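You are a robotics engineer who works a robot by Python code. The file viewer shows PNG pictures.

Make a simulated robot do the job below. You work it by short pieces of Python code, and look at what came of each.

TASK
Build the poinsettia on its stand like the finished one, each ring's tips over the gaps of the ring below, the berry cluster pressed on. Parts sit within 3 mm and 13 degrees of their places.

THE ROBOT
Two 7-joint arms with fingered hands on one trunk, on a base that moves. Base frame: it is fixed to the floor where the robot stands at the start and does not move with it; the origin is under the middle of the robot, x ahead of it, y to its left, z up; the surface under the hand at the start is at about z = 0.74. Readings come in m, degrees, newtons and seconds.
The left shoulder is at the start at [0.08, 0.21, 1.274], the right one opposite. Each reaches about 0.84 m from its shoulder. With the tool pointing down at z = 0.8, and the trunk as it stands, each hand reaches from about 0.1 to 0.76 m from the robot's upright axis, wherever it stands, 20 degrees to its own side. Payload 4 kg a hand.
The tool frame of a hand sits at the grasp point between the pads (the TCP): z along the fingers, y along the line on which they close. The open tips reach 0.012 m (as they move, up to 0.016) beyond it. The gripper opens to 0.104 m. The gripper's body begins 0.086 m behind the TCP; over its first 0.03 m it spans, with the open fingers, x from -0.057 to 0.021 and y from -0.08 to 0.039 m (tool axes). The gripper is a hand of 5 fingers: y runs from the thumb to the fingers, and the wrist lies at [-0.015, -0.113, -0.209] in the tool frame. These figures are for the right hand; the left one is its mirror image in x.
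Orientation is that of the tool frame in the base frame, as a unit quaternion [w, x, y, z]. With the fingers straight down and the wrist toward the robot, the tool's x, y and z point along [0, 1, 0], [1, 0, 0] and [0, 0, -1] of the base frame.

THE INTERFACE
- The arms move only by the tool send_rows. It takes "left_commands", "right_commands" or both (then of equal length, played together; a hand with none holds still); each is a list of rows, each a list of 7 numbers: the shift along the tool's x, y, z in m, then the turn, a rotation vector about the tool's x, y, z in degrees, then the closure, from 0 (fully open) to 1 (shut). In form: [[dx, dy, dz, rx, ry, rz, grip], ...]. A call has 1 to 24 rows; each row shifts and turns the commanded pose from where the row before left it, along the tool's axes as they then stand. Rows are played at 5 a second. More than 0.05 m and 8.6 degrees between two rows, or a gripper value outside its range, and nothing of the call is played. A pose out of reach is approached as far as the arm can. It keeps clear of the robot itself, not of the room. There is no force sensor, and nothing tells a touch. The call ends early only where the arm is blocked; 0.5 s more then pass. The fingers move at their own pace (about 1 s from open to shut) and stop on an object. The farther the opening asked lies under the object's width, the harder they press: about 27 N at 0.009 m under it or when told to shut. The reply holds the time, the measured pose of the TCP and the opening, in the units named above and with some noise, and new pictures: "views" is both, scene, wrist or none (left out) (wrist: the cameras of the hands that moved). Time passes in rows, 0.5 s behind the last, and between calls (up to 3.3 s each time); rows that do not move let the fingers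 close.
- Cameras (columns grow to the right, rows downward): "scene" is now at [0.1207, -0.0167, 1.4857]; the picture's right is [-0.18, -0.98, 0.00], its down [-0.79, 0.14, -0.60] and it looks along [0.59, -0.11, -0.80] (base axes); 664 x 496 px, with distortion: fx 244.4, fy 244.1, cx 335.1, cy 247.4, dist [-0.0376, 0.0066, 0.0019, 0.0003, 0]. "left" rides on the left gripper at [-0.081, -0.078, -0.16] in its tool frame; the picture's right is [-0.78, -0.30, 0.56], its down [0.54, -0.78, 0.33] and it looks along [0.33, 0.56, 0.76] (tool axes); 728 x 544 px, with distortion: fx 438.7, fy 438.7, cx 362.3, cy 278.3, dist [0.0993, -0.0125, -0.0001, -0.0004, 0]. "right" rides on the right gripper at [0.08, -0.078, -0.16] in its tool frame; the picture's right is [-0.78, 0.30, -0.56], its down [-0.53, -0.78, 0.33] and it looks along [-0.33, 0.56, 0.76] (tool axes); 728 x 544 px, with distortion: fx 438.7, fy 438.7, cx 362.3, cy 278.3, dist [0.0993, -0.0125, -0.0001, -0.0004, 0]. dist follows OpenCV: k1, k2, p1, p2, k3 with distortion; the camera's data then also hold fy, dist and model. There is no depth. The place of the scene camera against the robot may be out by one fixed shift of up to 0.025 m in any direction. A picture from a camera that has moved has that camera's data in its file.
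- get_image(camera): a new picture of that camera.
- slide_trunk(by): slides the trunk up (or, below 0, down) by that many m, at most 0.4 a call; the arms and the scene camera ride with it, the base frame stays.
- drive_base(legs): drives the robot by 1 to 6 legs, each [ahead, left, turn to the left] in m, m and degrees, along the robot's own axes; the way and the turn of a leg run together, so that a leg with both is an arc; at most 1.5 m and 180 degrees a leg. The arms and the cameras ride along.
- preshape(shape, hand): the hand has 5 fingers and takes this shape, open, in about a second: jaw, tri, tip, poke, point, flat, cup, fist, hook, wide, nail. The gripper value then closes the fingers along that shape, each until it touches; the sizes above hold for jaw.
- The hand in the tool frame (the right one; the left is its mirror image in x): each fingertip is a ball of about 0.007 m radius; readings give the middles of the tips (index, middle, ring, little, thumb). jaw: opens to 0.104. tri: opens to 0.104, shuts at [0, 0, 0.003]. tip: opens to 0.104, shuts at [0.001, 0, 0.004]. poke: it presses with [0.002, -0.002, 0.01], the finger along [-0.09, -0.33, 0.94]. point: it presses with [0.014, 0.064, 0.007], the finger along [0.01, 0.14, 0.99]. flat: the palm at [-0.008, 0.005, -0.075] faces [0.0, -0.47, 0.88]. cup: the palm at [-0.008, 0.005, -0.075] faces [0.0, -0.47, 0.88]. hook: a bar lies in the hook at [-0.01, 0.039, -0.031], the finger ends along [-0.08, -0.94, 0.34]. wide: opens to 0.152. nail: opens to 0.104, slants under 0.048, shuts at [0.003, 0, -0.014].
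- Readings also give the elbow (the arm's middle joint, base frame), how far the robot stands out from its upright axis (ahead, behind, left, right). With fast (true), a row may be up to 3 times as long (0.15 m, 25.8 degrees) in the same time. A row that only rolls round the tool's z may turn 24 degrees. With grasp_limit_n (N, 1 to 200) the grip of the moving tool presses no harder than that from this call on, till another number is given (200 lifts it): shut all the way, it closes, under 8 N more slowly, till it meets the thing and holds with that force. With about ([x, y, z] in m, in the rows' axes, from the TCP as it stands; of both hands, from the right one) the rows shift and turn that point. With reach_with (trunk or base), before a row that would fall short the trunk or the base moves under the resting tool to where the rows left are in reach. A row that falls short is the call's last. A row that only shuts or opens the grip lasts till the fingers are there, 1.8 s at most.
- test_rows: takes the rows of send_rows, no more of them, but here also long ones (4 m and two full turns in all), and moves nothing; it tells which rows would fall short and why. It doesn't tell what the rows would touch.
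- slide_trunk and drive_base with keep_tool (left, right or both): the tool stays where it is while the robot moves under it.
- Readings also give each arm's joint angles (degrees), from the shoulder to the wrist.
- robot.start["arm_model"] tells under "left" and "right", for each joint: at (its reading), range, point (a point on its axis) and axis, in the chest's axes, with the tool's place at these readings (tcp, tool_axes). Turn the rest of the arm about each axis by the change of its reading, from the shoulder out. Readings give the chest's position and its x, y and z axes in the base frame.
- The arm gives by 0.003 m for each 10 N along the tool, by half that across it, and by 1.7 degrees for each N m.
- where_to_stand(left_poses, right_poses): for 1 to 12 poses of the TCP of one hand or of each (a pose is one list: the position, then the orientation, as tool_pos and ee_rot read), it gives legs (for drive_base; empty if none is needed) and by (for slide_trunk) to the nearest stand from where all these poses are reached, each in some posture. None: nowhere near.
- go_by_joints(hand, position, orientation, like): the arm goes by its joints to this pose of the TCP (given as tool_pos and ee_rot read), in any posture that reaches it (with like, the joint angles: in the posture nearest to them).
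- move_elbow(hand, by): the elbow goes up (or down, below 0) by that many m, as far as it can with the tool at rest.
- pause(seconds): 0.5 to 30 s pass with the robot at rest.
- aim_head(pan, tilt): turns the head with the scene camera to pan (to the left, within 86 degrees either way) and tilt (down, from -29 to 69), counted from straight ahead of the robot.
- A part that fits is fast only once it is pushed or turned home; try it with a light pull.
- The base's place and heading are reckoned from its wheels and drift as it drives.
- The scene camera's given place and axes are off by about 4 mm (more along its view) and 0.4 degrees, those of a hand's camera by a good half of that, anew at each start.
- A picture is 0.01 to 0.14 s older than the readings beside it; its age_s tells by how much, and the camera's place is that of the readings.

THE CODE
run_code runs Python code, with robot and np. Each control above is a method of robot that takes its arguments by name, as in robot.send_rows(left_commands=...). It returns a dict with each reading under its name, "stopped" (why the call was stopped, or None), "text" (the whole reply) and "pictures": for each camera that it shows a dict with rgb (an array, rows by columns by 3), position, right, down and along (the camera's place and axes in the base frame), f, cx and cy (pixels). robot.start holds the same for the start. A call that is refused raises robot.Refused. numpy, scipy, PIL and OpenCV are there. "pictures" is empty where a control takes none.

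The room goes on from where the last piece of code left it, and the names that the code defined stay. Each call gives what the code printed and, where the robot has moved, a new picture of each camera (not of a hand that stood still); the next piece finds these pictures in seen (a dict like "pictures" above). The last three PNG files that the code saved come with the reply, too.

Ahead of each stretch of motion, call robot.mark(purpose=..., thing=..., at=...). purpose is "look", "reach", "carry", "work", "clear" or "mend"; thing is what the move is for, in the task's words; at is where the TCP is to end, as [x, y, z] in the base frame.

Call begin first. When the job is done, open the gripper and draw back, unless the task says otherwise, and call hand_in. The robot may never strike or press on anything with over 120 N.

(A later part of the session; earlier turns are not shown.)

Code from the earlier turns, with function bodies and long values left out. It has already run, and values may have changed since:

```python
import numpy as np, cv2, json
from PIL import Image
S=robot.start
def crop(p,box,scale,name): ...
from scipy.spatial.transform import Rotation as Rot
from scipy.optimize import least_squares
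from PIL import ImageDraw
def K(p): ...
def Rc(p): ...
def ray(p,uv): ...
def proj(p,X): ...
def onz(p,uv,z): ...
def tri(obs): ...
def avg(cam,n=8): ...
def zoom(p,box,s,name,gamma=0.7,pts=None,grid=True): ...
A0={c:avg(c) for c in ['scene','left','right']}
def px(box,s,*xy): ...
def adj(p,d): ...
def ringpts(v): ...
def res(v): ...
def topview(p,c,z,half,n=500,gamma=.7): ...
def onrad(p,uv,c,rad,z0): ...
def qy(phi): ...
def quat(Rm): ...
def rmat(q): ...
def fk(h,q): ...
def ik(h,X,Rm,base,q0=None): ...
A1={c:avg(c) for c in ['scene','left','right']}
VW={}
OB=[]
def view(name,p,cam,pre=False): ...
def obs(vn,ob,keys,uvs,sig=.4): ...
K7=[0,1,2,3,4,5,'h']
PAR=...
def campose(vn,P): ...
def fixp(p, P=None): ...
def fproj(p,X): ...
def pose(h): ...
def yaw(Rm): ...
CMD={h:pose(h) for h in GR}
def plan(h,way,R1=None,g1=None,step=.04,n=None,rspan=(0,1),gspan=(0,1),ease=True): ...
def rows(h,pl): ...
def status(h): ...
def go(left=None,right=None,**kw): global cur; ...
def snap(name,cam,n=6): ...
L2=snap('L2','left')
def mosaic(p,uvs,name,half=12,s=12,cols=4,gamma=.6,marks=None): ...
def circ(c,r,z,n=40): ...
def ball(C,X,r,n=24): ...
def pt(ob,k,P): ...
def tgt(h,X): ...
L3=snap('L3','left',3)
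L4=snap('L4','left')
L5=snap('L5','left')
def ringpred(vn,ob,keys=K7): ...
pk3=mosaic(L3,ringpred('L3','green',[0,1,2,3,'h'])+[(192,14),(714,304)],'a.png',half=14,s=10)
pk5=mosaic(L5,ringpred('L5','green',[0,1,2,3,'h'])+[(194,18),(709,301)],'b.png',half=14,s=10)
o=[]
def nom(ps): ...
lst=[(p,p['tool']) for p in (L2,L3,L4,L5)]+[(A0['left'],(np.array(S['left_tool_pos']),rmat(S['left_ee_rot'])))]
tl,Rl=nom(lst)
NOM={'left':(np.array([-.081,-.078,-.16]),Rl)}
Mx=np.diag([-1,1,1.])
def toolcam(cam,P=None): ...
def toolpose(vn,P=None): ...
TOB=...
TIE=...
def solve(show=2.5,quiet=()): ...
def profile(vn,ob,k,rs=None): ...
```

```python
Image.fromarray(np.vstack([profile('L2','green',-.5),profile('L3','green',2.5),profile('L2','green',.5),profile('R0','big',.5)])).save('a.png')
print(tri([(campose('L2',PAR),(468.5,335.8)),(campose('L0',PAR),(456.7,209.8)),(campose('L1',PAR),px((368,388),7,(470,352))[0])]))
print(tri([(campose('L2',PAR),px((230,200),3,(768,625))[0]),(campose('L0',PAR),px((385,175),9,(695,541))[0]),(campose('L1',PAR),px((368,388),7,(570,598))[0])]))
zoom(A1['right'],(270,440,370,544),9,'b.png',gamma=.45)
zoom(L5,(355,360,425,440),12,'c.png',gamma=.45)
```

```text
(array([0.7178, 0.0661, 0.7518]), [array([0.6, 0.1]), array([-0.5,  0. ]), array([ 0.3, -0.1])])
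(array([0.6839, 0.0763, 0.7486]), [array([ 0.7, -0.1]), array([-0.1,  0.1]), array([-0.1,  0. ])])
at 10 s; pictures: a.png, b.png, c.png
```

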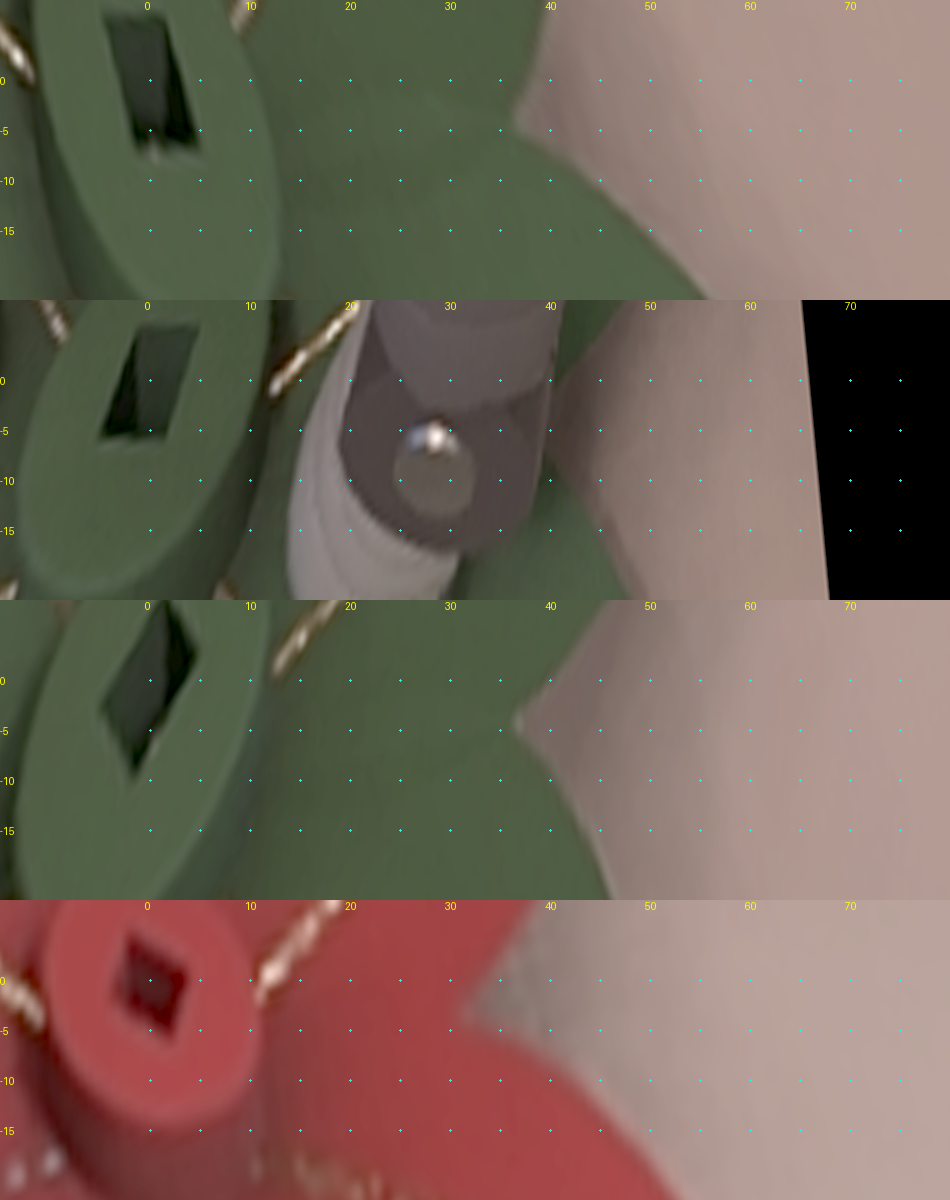

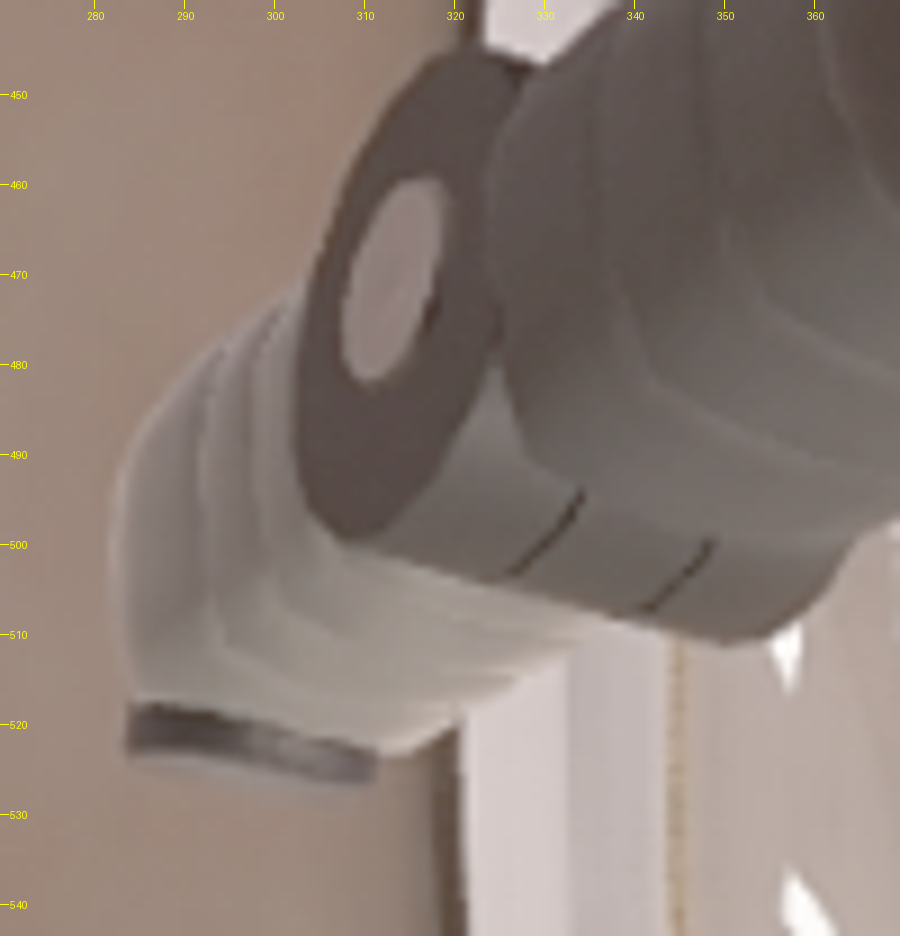

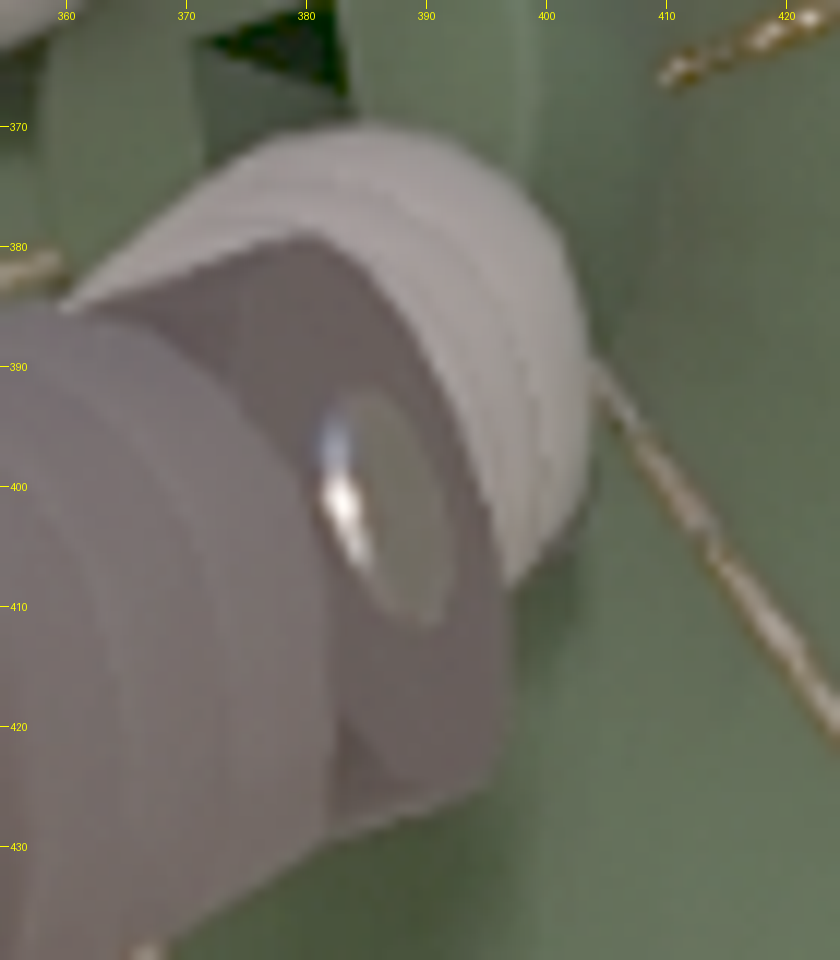

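```python
def outline(vn,ob,z,half,phi,balls,name,n=900):
    C=campose(vn,PAR); v=PAR[ob]; g=np.linspace(half,-half,n); A,B=np.meshgrid(g,g,indexing='ij'); c,s=np.cos(np.radians(phi)),np.sin(np.radians(phi))
    P=np.stack([v[0]+c*A-s*B,v[1]+s*A+c*B,np.full_like(A,v[3]+z)],-1).reshape(-1,3)
    uv=fproj(C,P).reshape(n,n,2).astype(np.float32); im=Image.fromarray((255*(cv2.remap(C['rgb'],uv[...,0],uv[...,1],cv2.INTER_CUBIC)/255.)**.7).astype(np.uint8)); d=ImageDraw.Draw(im)
    k=(n-1)/2/half
    for a,b,r in balls: x=(half-b)*k;y=(half-a)*k; d.ellipse([x-r*k,y-r*k,x+r*k,y+r*k],outline='cyan')
    im.save(name)
outline('L2','green',-.0045,.08,-75,[(.055,.0085,.007),(.055,-.0085,.007),(.048,0,.008),(0,0,.011)],'a.png')
outline('L1','big',-.003,.08,-55.9,[(.050,.0085,.007),(.050,-.0085,.007),(-.043,0,.008),(0,0,.011)],'b.png')
outline('R0','small',-.002,.06,24.4,[(.040,.0085,.007),(.040,-.0085,.007),(-.034,0,.008),(0,0,.011)],'c.png')
```

```text
at 10 s; pictures: a.png, b.png, c.png
```

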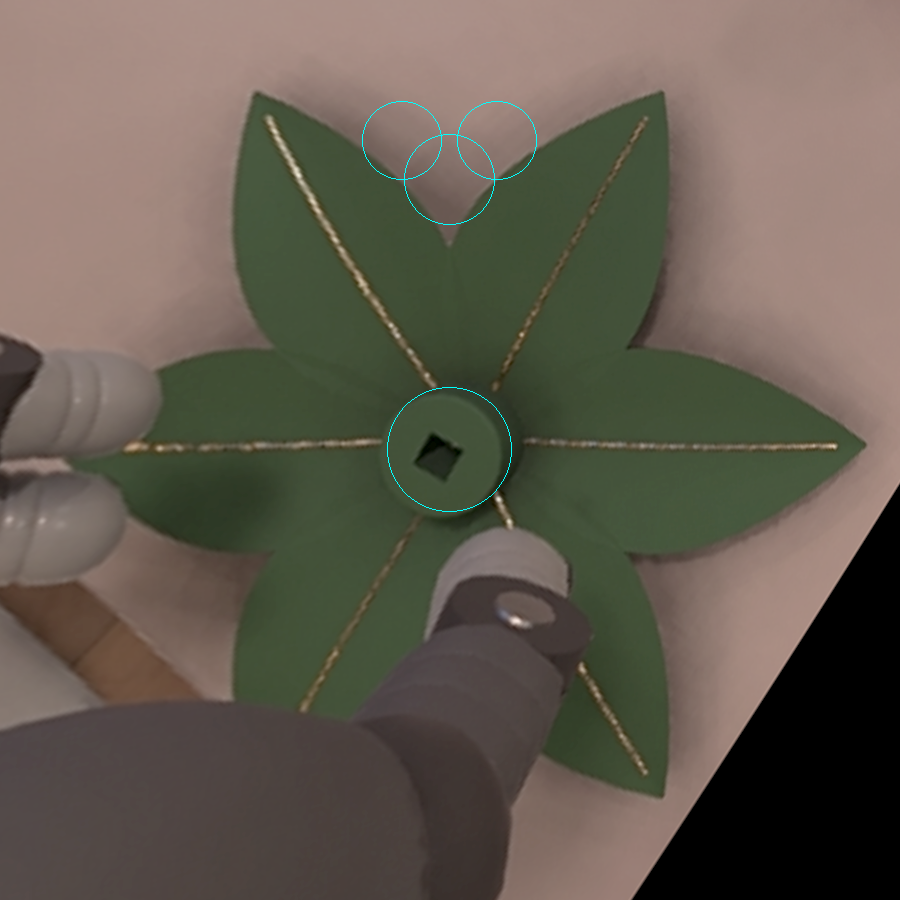

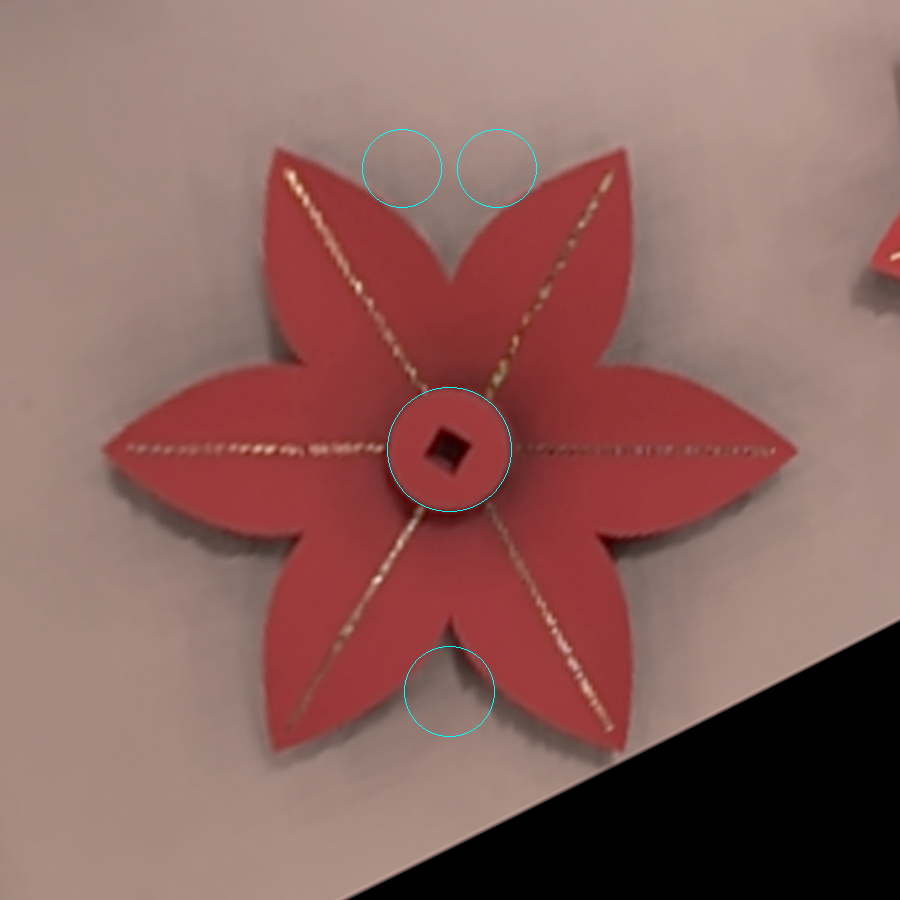

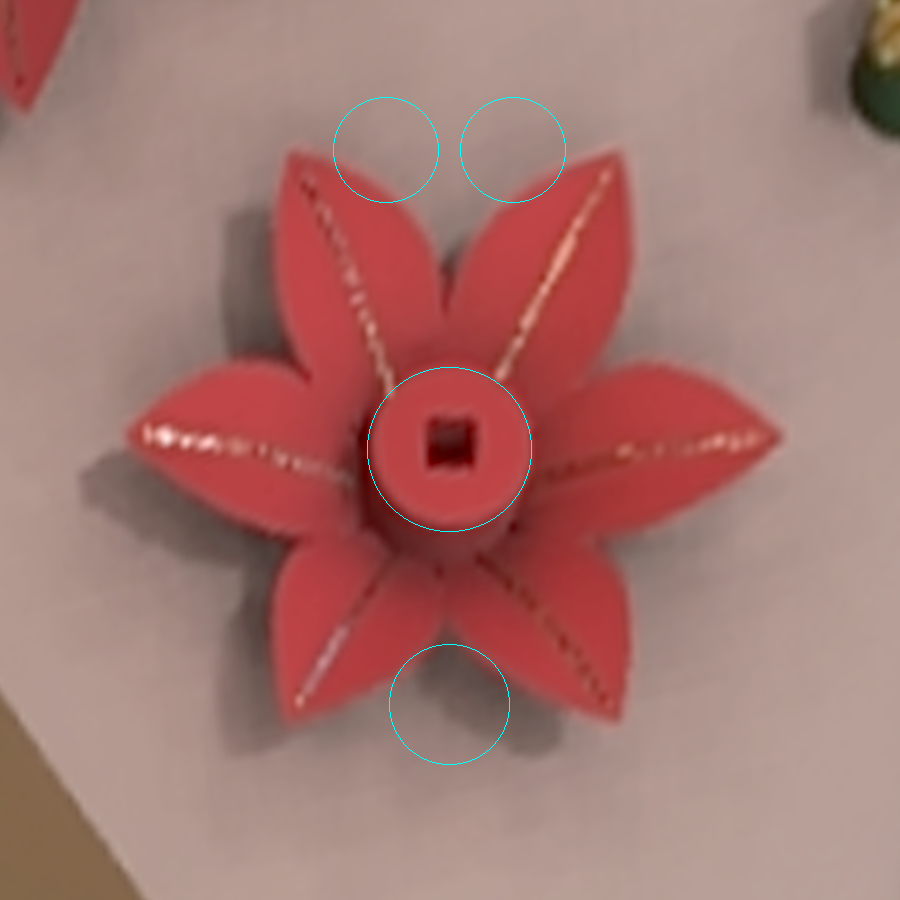

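```python
robot.mark(purpose="mend",thing="green leaf ring",at=[0.7122,0.1017,0.7545])
OFF={'left':np.array([-.0012,.0003,-.0008]),'right':np.zeros(3)}   # command minus true place
ph=-13.4; hub=PAR['green2'][:2]; Xg=np.r_[hub+.0047*np.array([np.cos(np.radians(ph)),np.sin(np.radians(ph))]),.7548]
p0,R0=CMD['left']; R1=qy(ph+.2); Rh=lambda f:R0@Rot.from_rotvec(Rot.from_matrix(R0.T@R1).as_rotvec()*f).as_matrix(); e=Xg+OFF['left']
pl=[(p0+[0,0,.001],R0,.65),(p0+[0,0,.005],R0,.45),(p0+[.001,0,.010],Rh(.15),.2),(p0+[.002,0,.013],Rh(.45),0),(np.r_[e[:2],p0[2]+.013],Rh(.8),0),(np.r_[e[:2],p0[2]+.011],R1,0),(np.r_[e[:2],p0[2]+.006],R1,0),(np.r_[e[:2],p0[2]],R1,0),(e+[0,0,.002],R1,0),(e,R1,0)]
go(left=pl)
L6=snap('L6','left'); print(L6['position'])
zoom(L6,(260,190,600,544),3,'a.png')
```

```text
left t 12.1 pos [0.7108 0.1018 0.7543] yaw -12.91 z [-0.0003 -0.0028 -1.    ] open 0.0947 cmd-meas [ 0.1  0.2 -0.3] stopped None
   tips [[-0.0088, 0.0582, 0.0039], [0.0088, 0.0591, 0.0045], [0.0249, -0.0086, -0.0556], [0.0356, -0.0081, -0.0614], [0.0, -0.0595, 0.0009]] q [0.6, -1.5, 8.7, 85.7, 7.0, -47.6, -10.9] chest [0.2038, -0.0188, 1.2742]
[0.6173 0.0419 0.9159]
at 12 s; pictures: scene, left, a.png
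```

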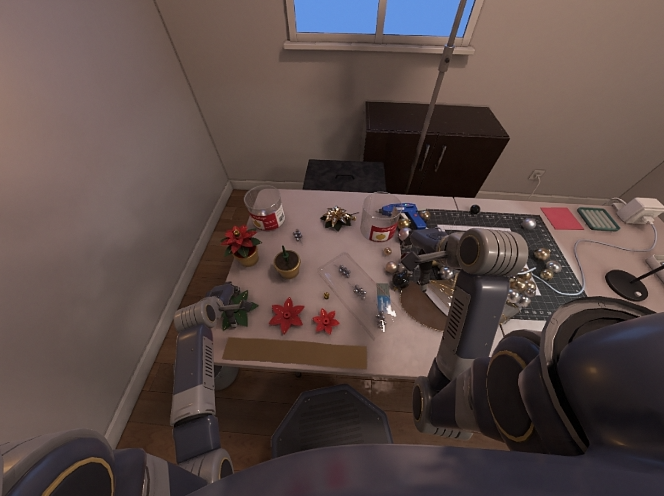

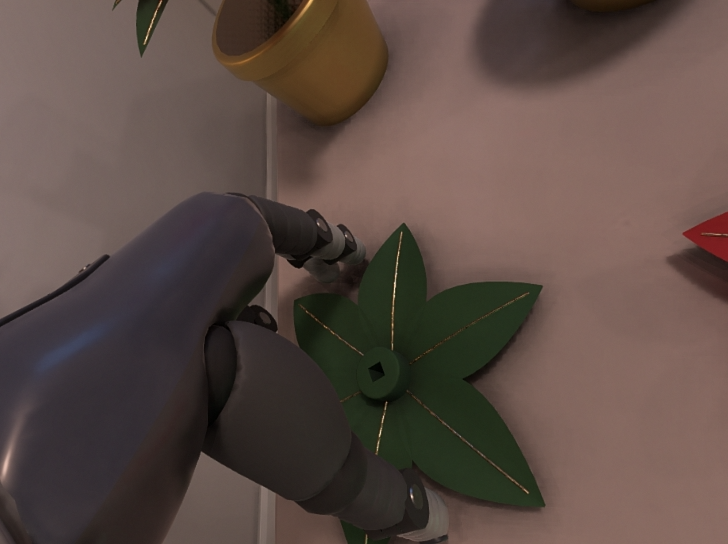

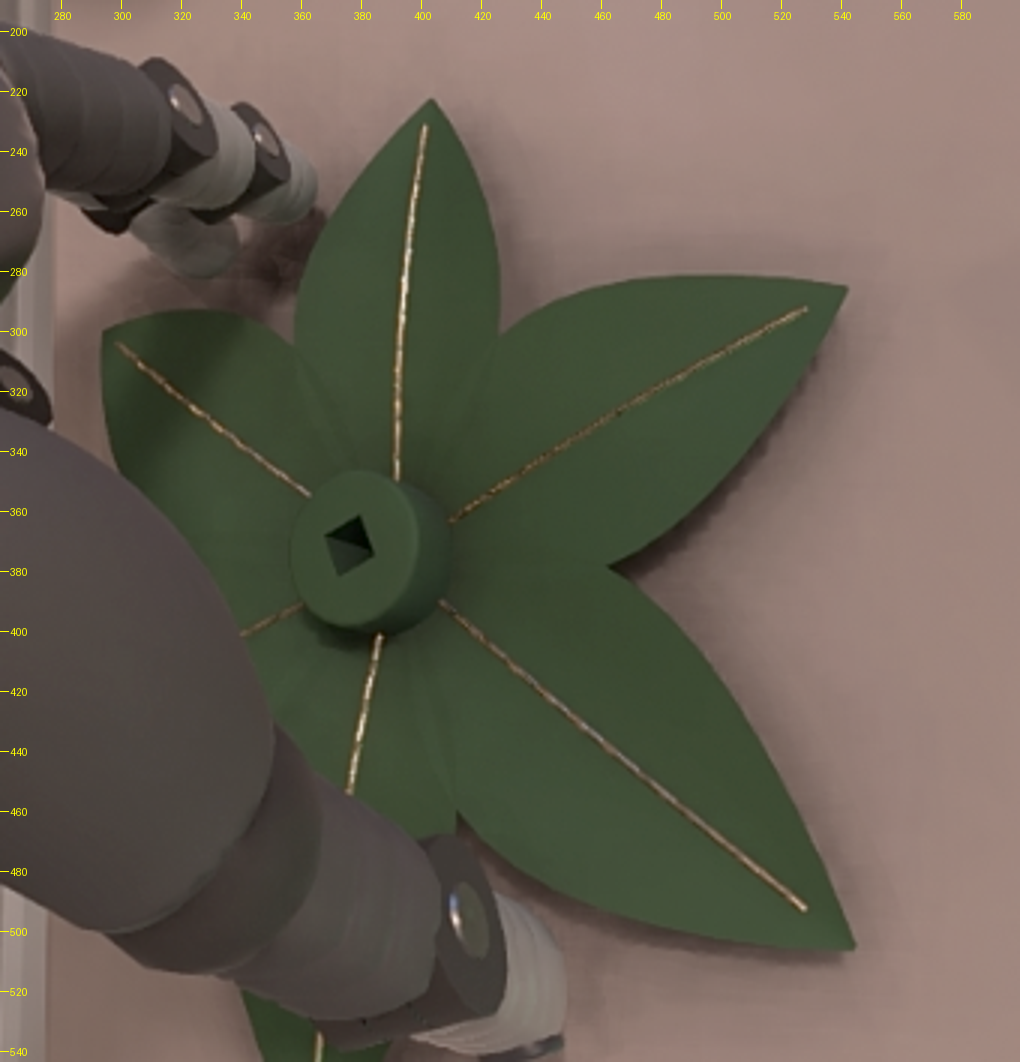

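```python
def tilt(phi,t): return qy(phi)@Rot.from_euler('x',t,degrees=True).as_matrix()
Rt=tilt(ph+.2,-1.3); print('thumb dz',(Rt@[0,-.05,0])[2])
e=CMD['left'][0]+[0,0,-.003]
go(left=[(e,Rt,0.0),(e,Rt,.05),(e,Rt,1)],grasp_limit_n=10)
L7=snap('L7','left'); print(L7['position'])
zoom(L7,(260,190,600,544),3,'a.png')
```

```text
thumb dz -0.0011343666786390678
left t 15.7 pos [0.7109 0.102  0.7517] yaw -13.07 z [ 0.0222 -0.0054 -0.9997] open 0.0925 cmd-meas [ 0.   0.  -0.7] stopped None
   tips [[-0.0089, 0.0518, 0.0048], [0.0079, 0.0517, 0.0047], [0.0252, -0.0085, -0.0569], [0.0357, -0.0078, -0.063], [0.0, -0.0519, 0.0042]] q [0.5, -2.5, 8.7, 85.5, 7.3, -45.2, -11.3] chest [0.2038, -0.0188, 1.2742]
[0.6121 0.0424 0.911 ]
at 16 s; pictures: scene, a.png
```

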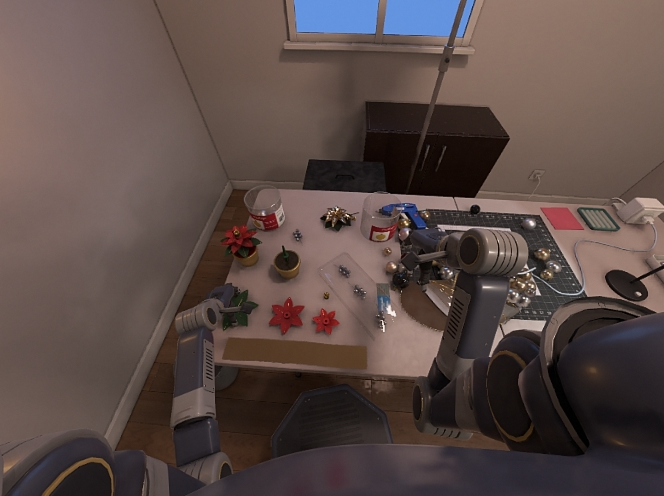

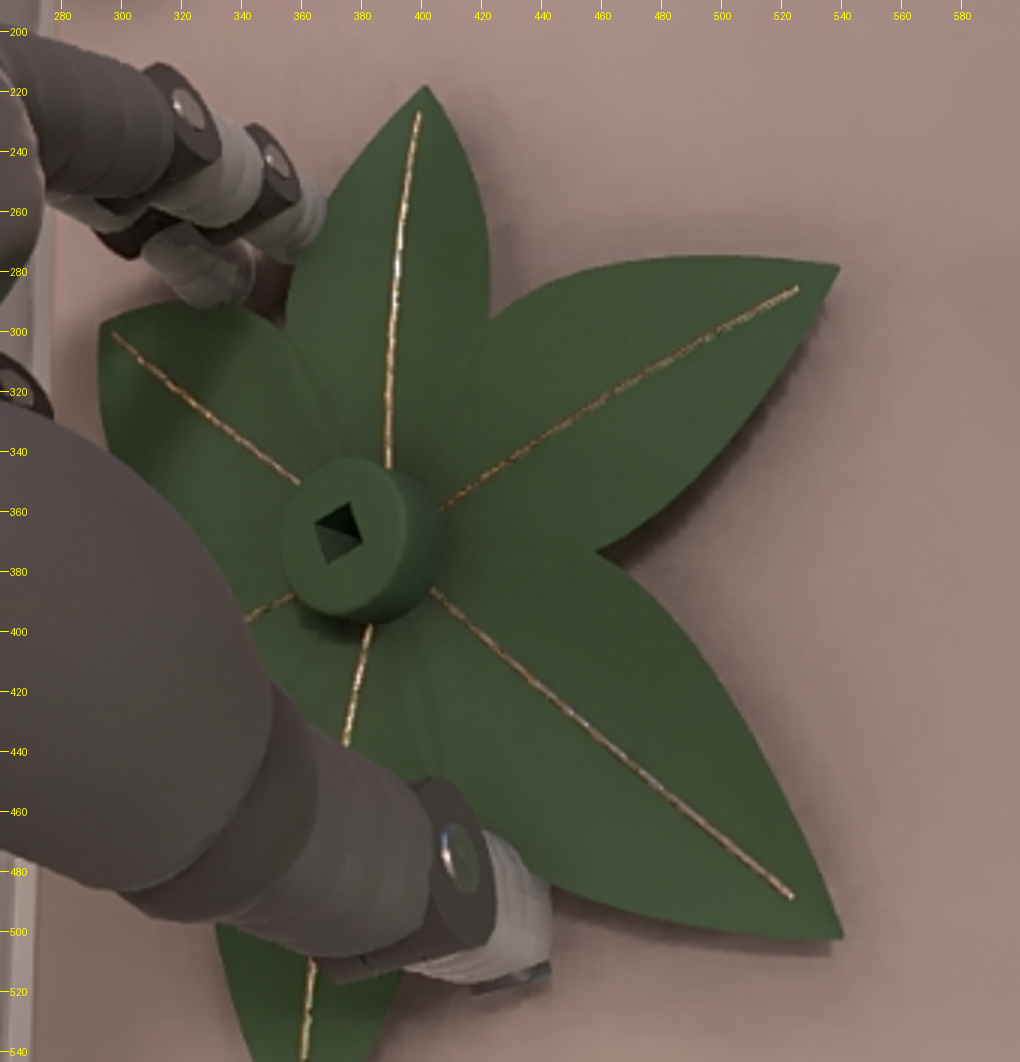

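```python
robot.mark(purpose="carry",thing="green leaf ring",at=[0.783,-0.105,0.852])
e=CMD['left'][0]
go(left=[(e+[0,0,z],CMD['left'][1],1) for z in (.004,.012,.024,.036)])
L8=snap('L8','left'); print(L8['position'])
zoom(L8,(260,190,600,544),3,'a.png')
```

```text
left t 17.0 pos [0.7109 0.1024 0.7877] yaw -13.07 z [ 0.0222 -0.0054 -0.9997] open 0.09 cmd-meas [ 0.  -0.4 -0.7] stopped None
   tips [[-0.008, 0.0503, 0.0043], [0.0083, 0.0508, 0.0042], [0.0246, -0.0058, -0.0637], [0.036, -0.0061, -0.0701], [0.0, -0.0519, 0.0042]] q [0.6, -2.4, 8.7, 92.3, 6.7, -52.0, -10.2] chest [0.2038, -0.0188, 1.2742]
[0.6132 0.0418 0.9465]
at 17 s; pictures: scene, left, a.png
```

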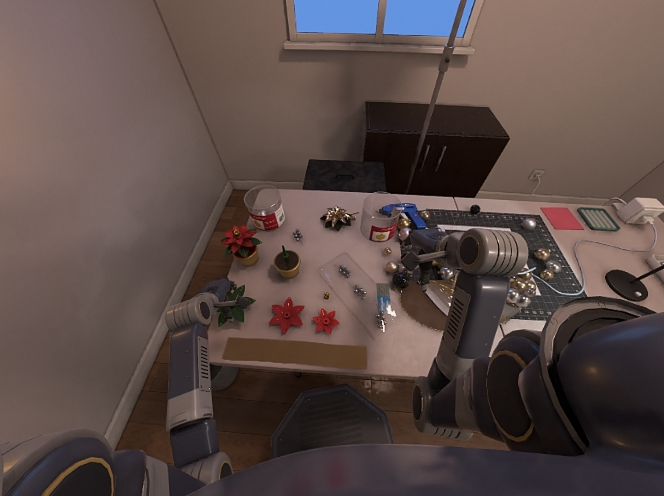

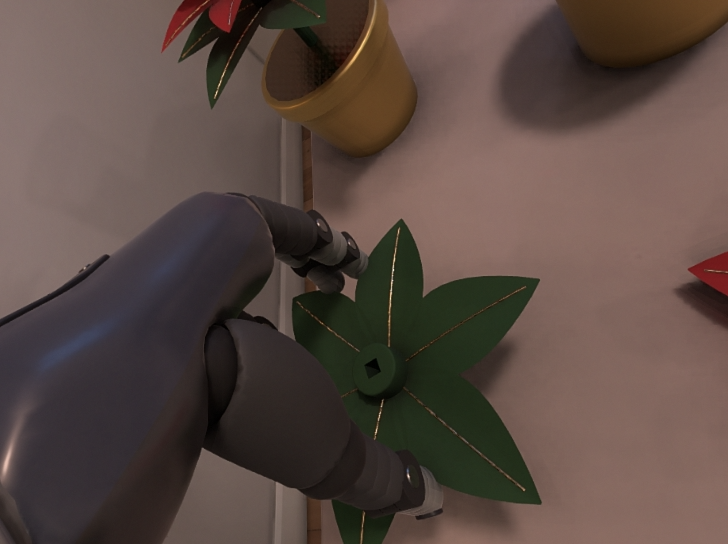

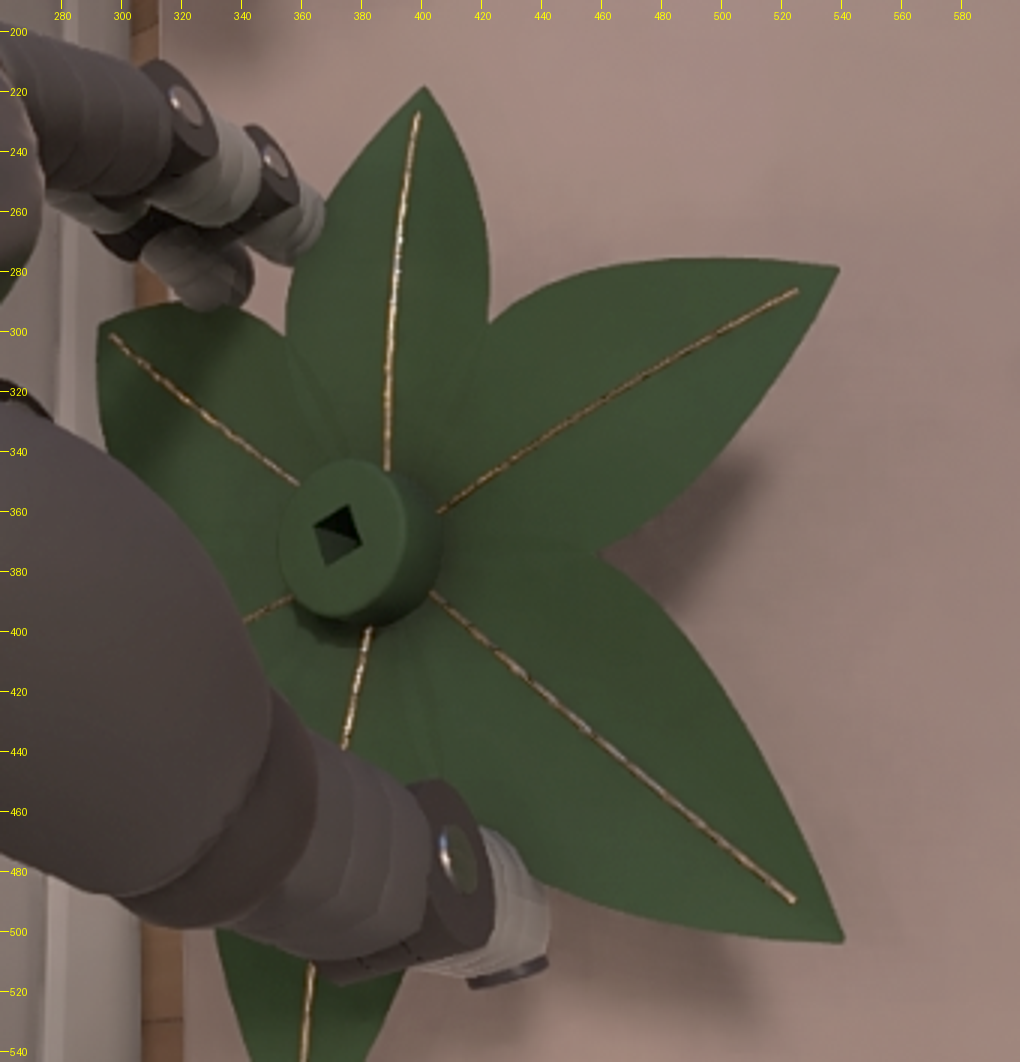

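```python
def camat(cam,X,Rt):
    T=toolcam(cam); q=dict(T); q['position']=np.array(X)+Rt@T['position']; q['right'],q['down'],q['along']=(Rt@Rc(T)).T; return q
def preview(p,cam,cands,name):
    im=Image.fromarray((255*(p['rgb']/255.)**.7).astype(np.uint8)).resize((1092,816)); d=ImageDraw.Draw(im); st=PAR['stem']
    for (X,Rt),col in zip(cands,['cyan','yellow','magenta','white','orange','blue']):
        C=camat(cam,X,Rt); uv=fproj(C,np.array([[st[0],st[1],z] for z in (st[4],st[3],st[2])]))*1.5
        d.line([tuple(u) for u in uv],fill=col,width=2)
        for u in uv: d.ellipse([u[0]-3,u[1]-3,u[0]+3,u[1]+3],fill=col)
        d.line([tuple(u) for u in fproj(C,circ(st,.043,st[2]+.002))*1.5],fill=col)
    im.save(name)
st=PAR['stem']
preview(L8,'left',[([.715,-.01,.925],tilt(-24,-1.3)),([.745,-.065,.93],tilt(-27.6,-1.3)),([st[0]+.003,st[1]-.001,.98],tilt(-27.6,-1.3)),([st[0]+.003,st[1]-.001,.905],tilt(-27.6,-1.3))],'a.png')
print(robot.test_rows(left_commands=rows('left',plan('left',[[.70,.06,.87],[.715,-.01,.925],[.78,-.104,.91],[.78,-.104,.85]],tilt(-27.6,-1.3),n=20)))['text'])
```

```text
every row is in reach
left fingertips at the last pose, as now bent (base frame): [[0.821, -0.134, 0.849], [0.829, -0.121, 0.849], [0.785, -0.078, 0.915], [0.79, -0.068, 0.921], [0.734, -0.08, 0.846]]
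at 17 s; pictures: scene, a.png
```

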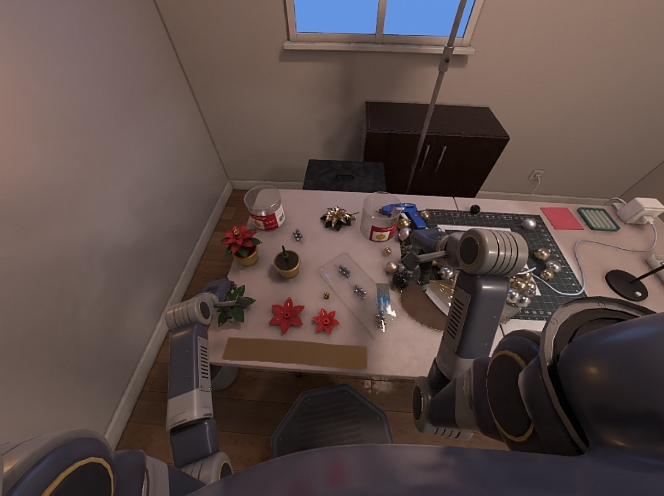

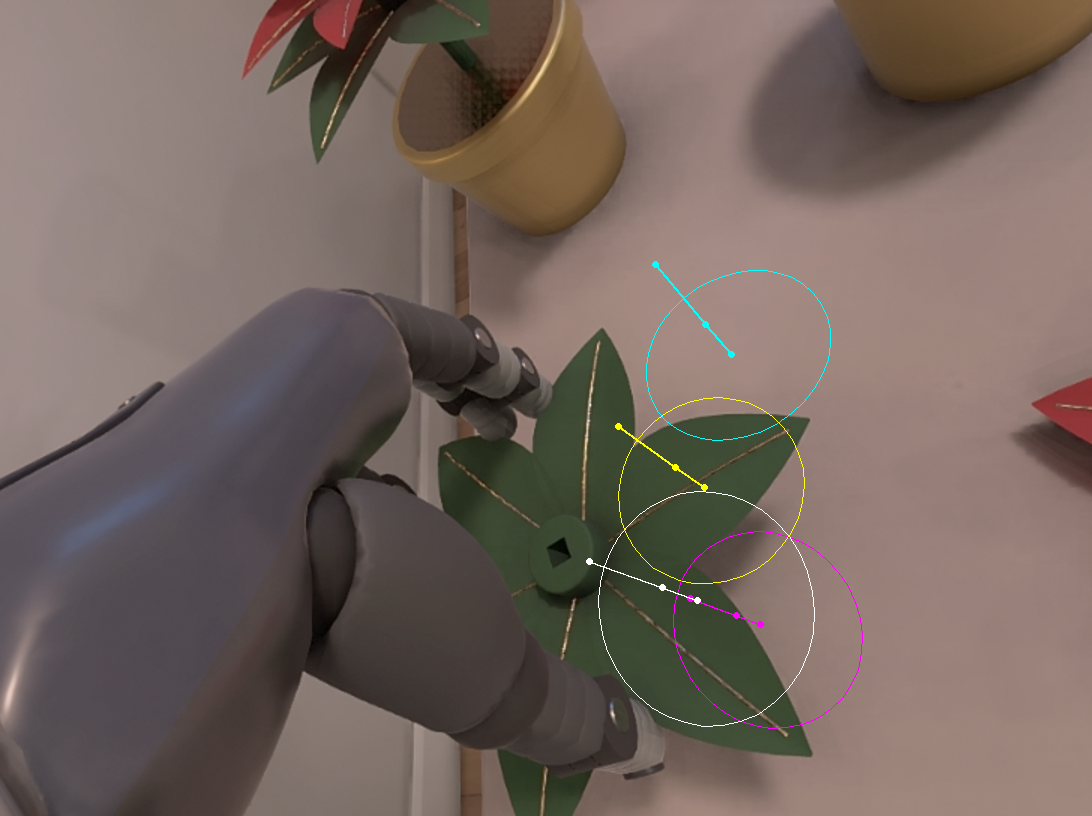

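```python
go(left=plan('left',[[.703,.075,.86],[.72,-.02,.915]],tilt(-27.6,-1.3),step=.035))
L9=snap('L9','left',10); print(L9['position'])
zoom(L9,(395,150,515,270),9,'a.png',gamma=.55)
```

```text
left t 19.2 pos [ 0.7198 -0.021   0.9167] yaw -27.74 z [ 0.0234 -0.0116 -0.9997] open 0.09 cmd-meas [ 0.2  1.  -1.7] stopped None
   tips [[-0.008, 0.0503, 0.0043], [0.0083, 0.0508, 0.0042], [0.0249, -0.0037, -0.0662], [0.0359, -0.0051, -0.0708], [0.0, -0.0511, 0.0038]] q [-8.2, 13.2, 0.4, 102.1, 3.6, -76.8, -5.4] chest [0.2041, -0.0191, 1.2742]
[ 0.6086 -0.0543  1.0746]
at 19 s; pictures: scene, left, a.png
```

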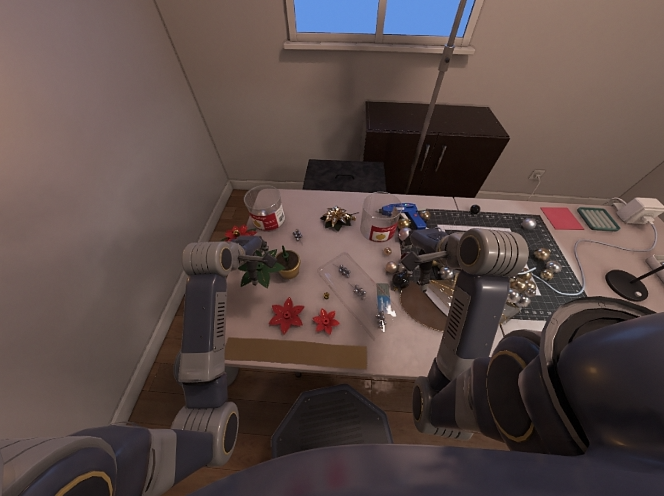

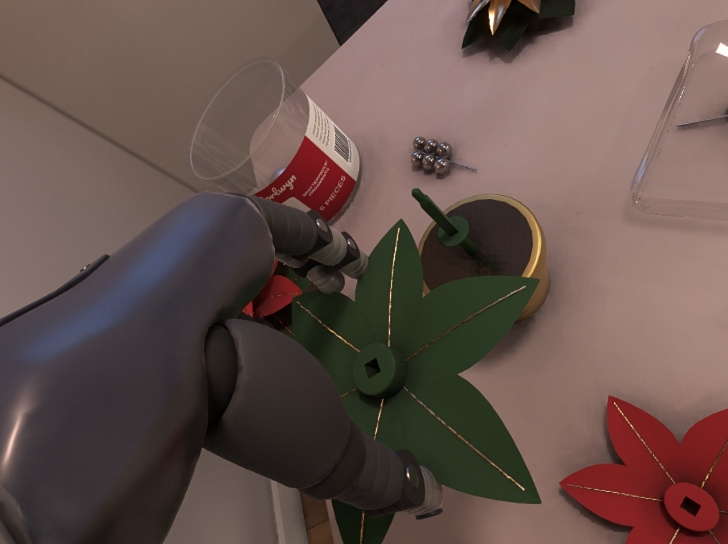

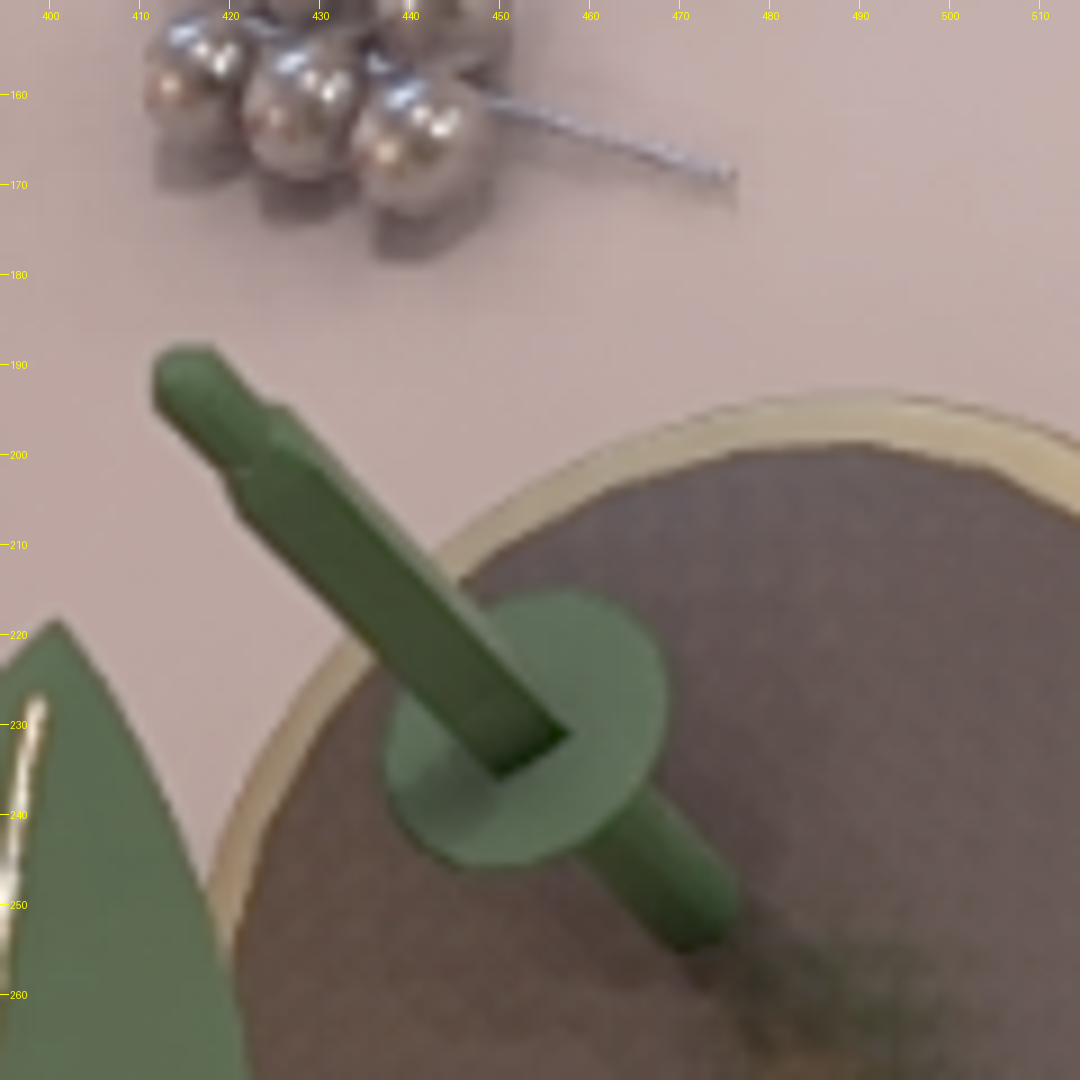

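```python
Cs=campose('L9',{**PAR}); 
pk9=mosaic(L9,ringpred('L9','big',[0,4,5,'h'])+[(401,218),(539,278),(541,503),(292,297),(371.5,368),(303,291),(678,125),(476,169)],'a.png',half=14,s=10)
pk6=mosaic(L6,[(403,222),(542,285),(545,506),(293,299),(376,371),(141,55),(683,235),(113,9)],'b.png',half=14,s=10)
o=[np.array(zoom(p,(u-15,v-15,u+15,v+15),10,None,grid=False)) for p,(u,v) in [(A0['left'],(585,15)),(A1['left'],(514,201)),(A1['right'],(110,30)),(A0['right'],(316,71)),(A1['left'],(667,210)),(A1['right'],(150,157)),(A0['right'],(328,159)),(L8,(213,106))]]
Image.fromarray(np.vstack([np.hstack(o[:4]),np.hstack(o[4:])])).save('c.png')
```

```text
at 19 s; pictures: a.png, b.png, c.png
```

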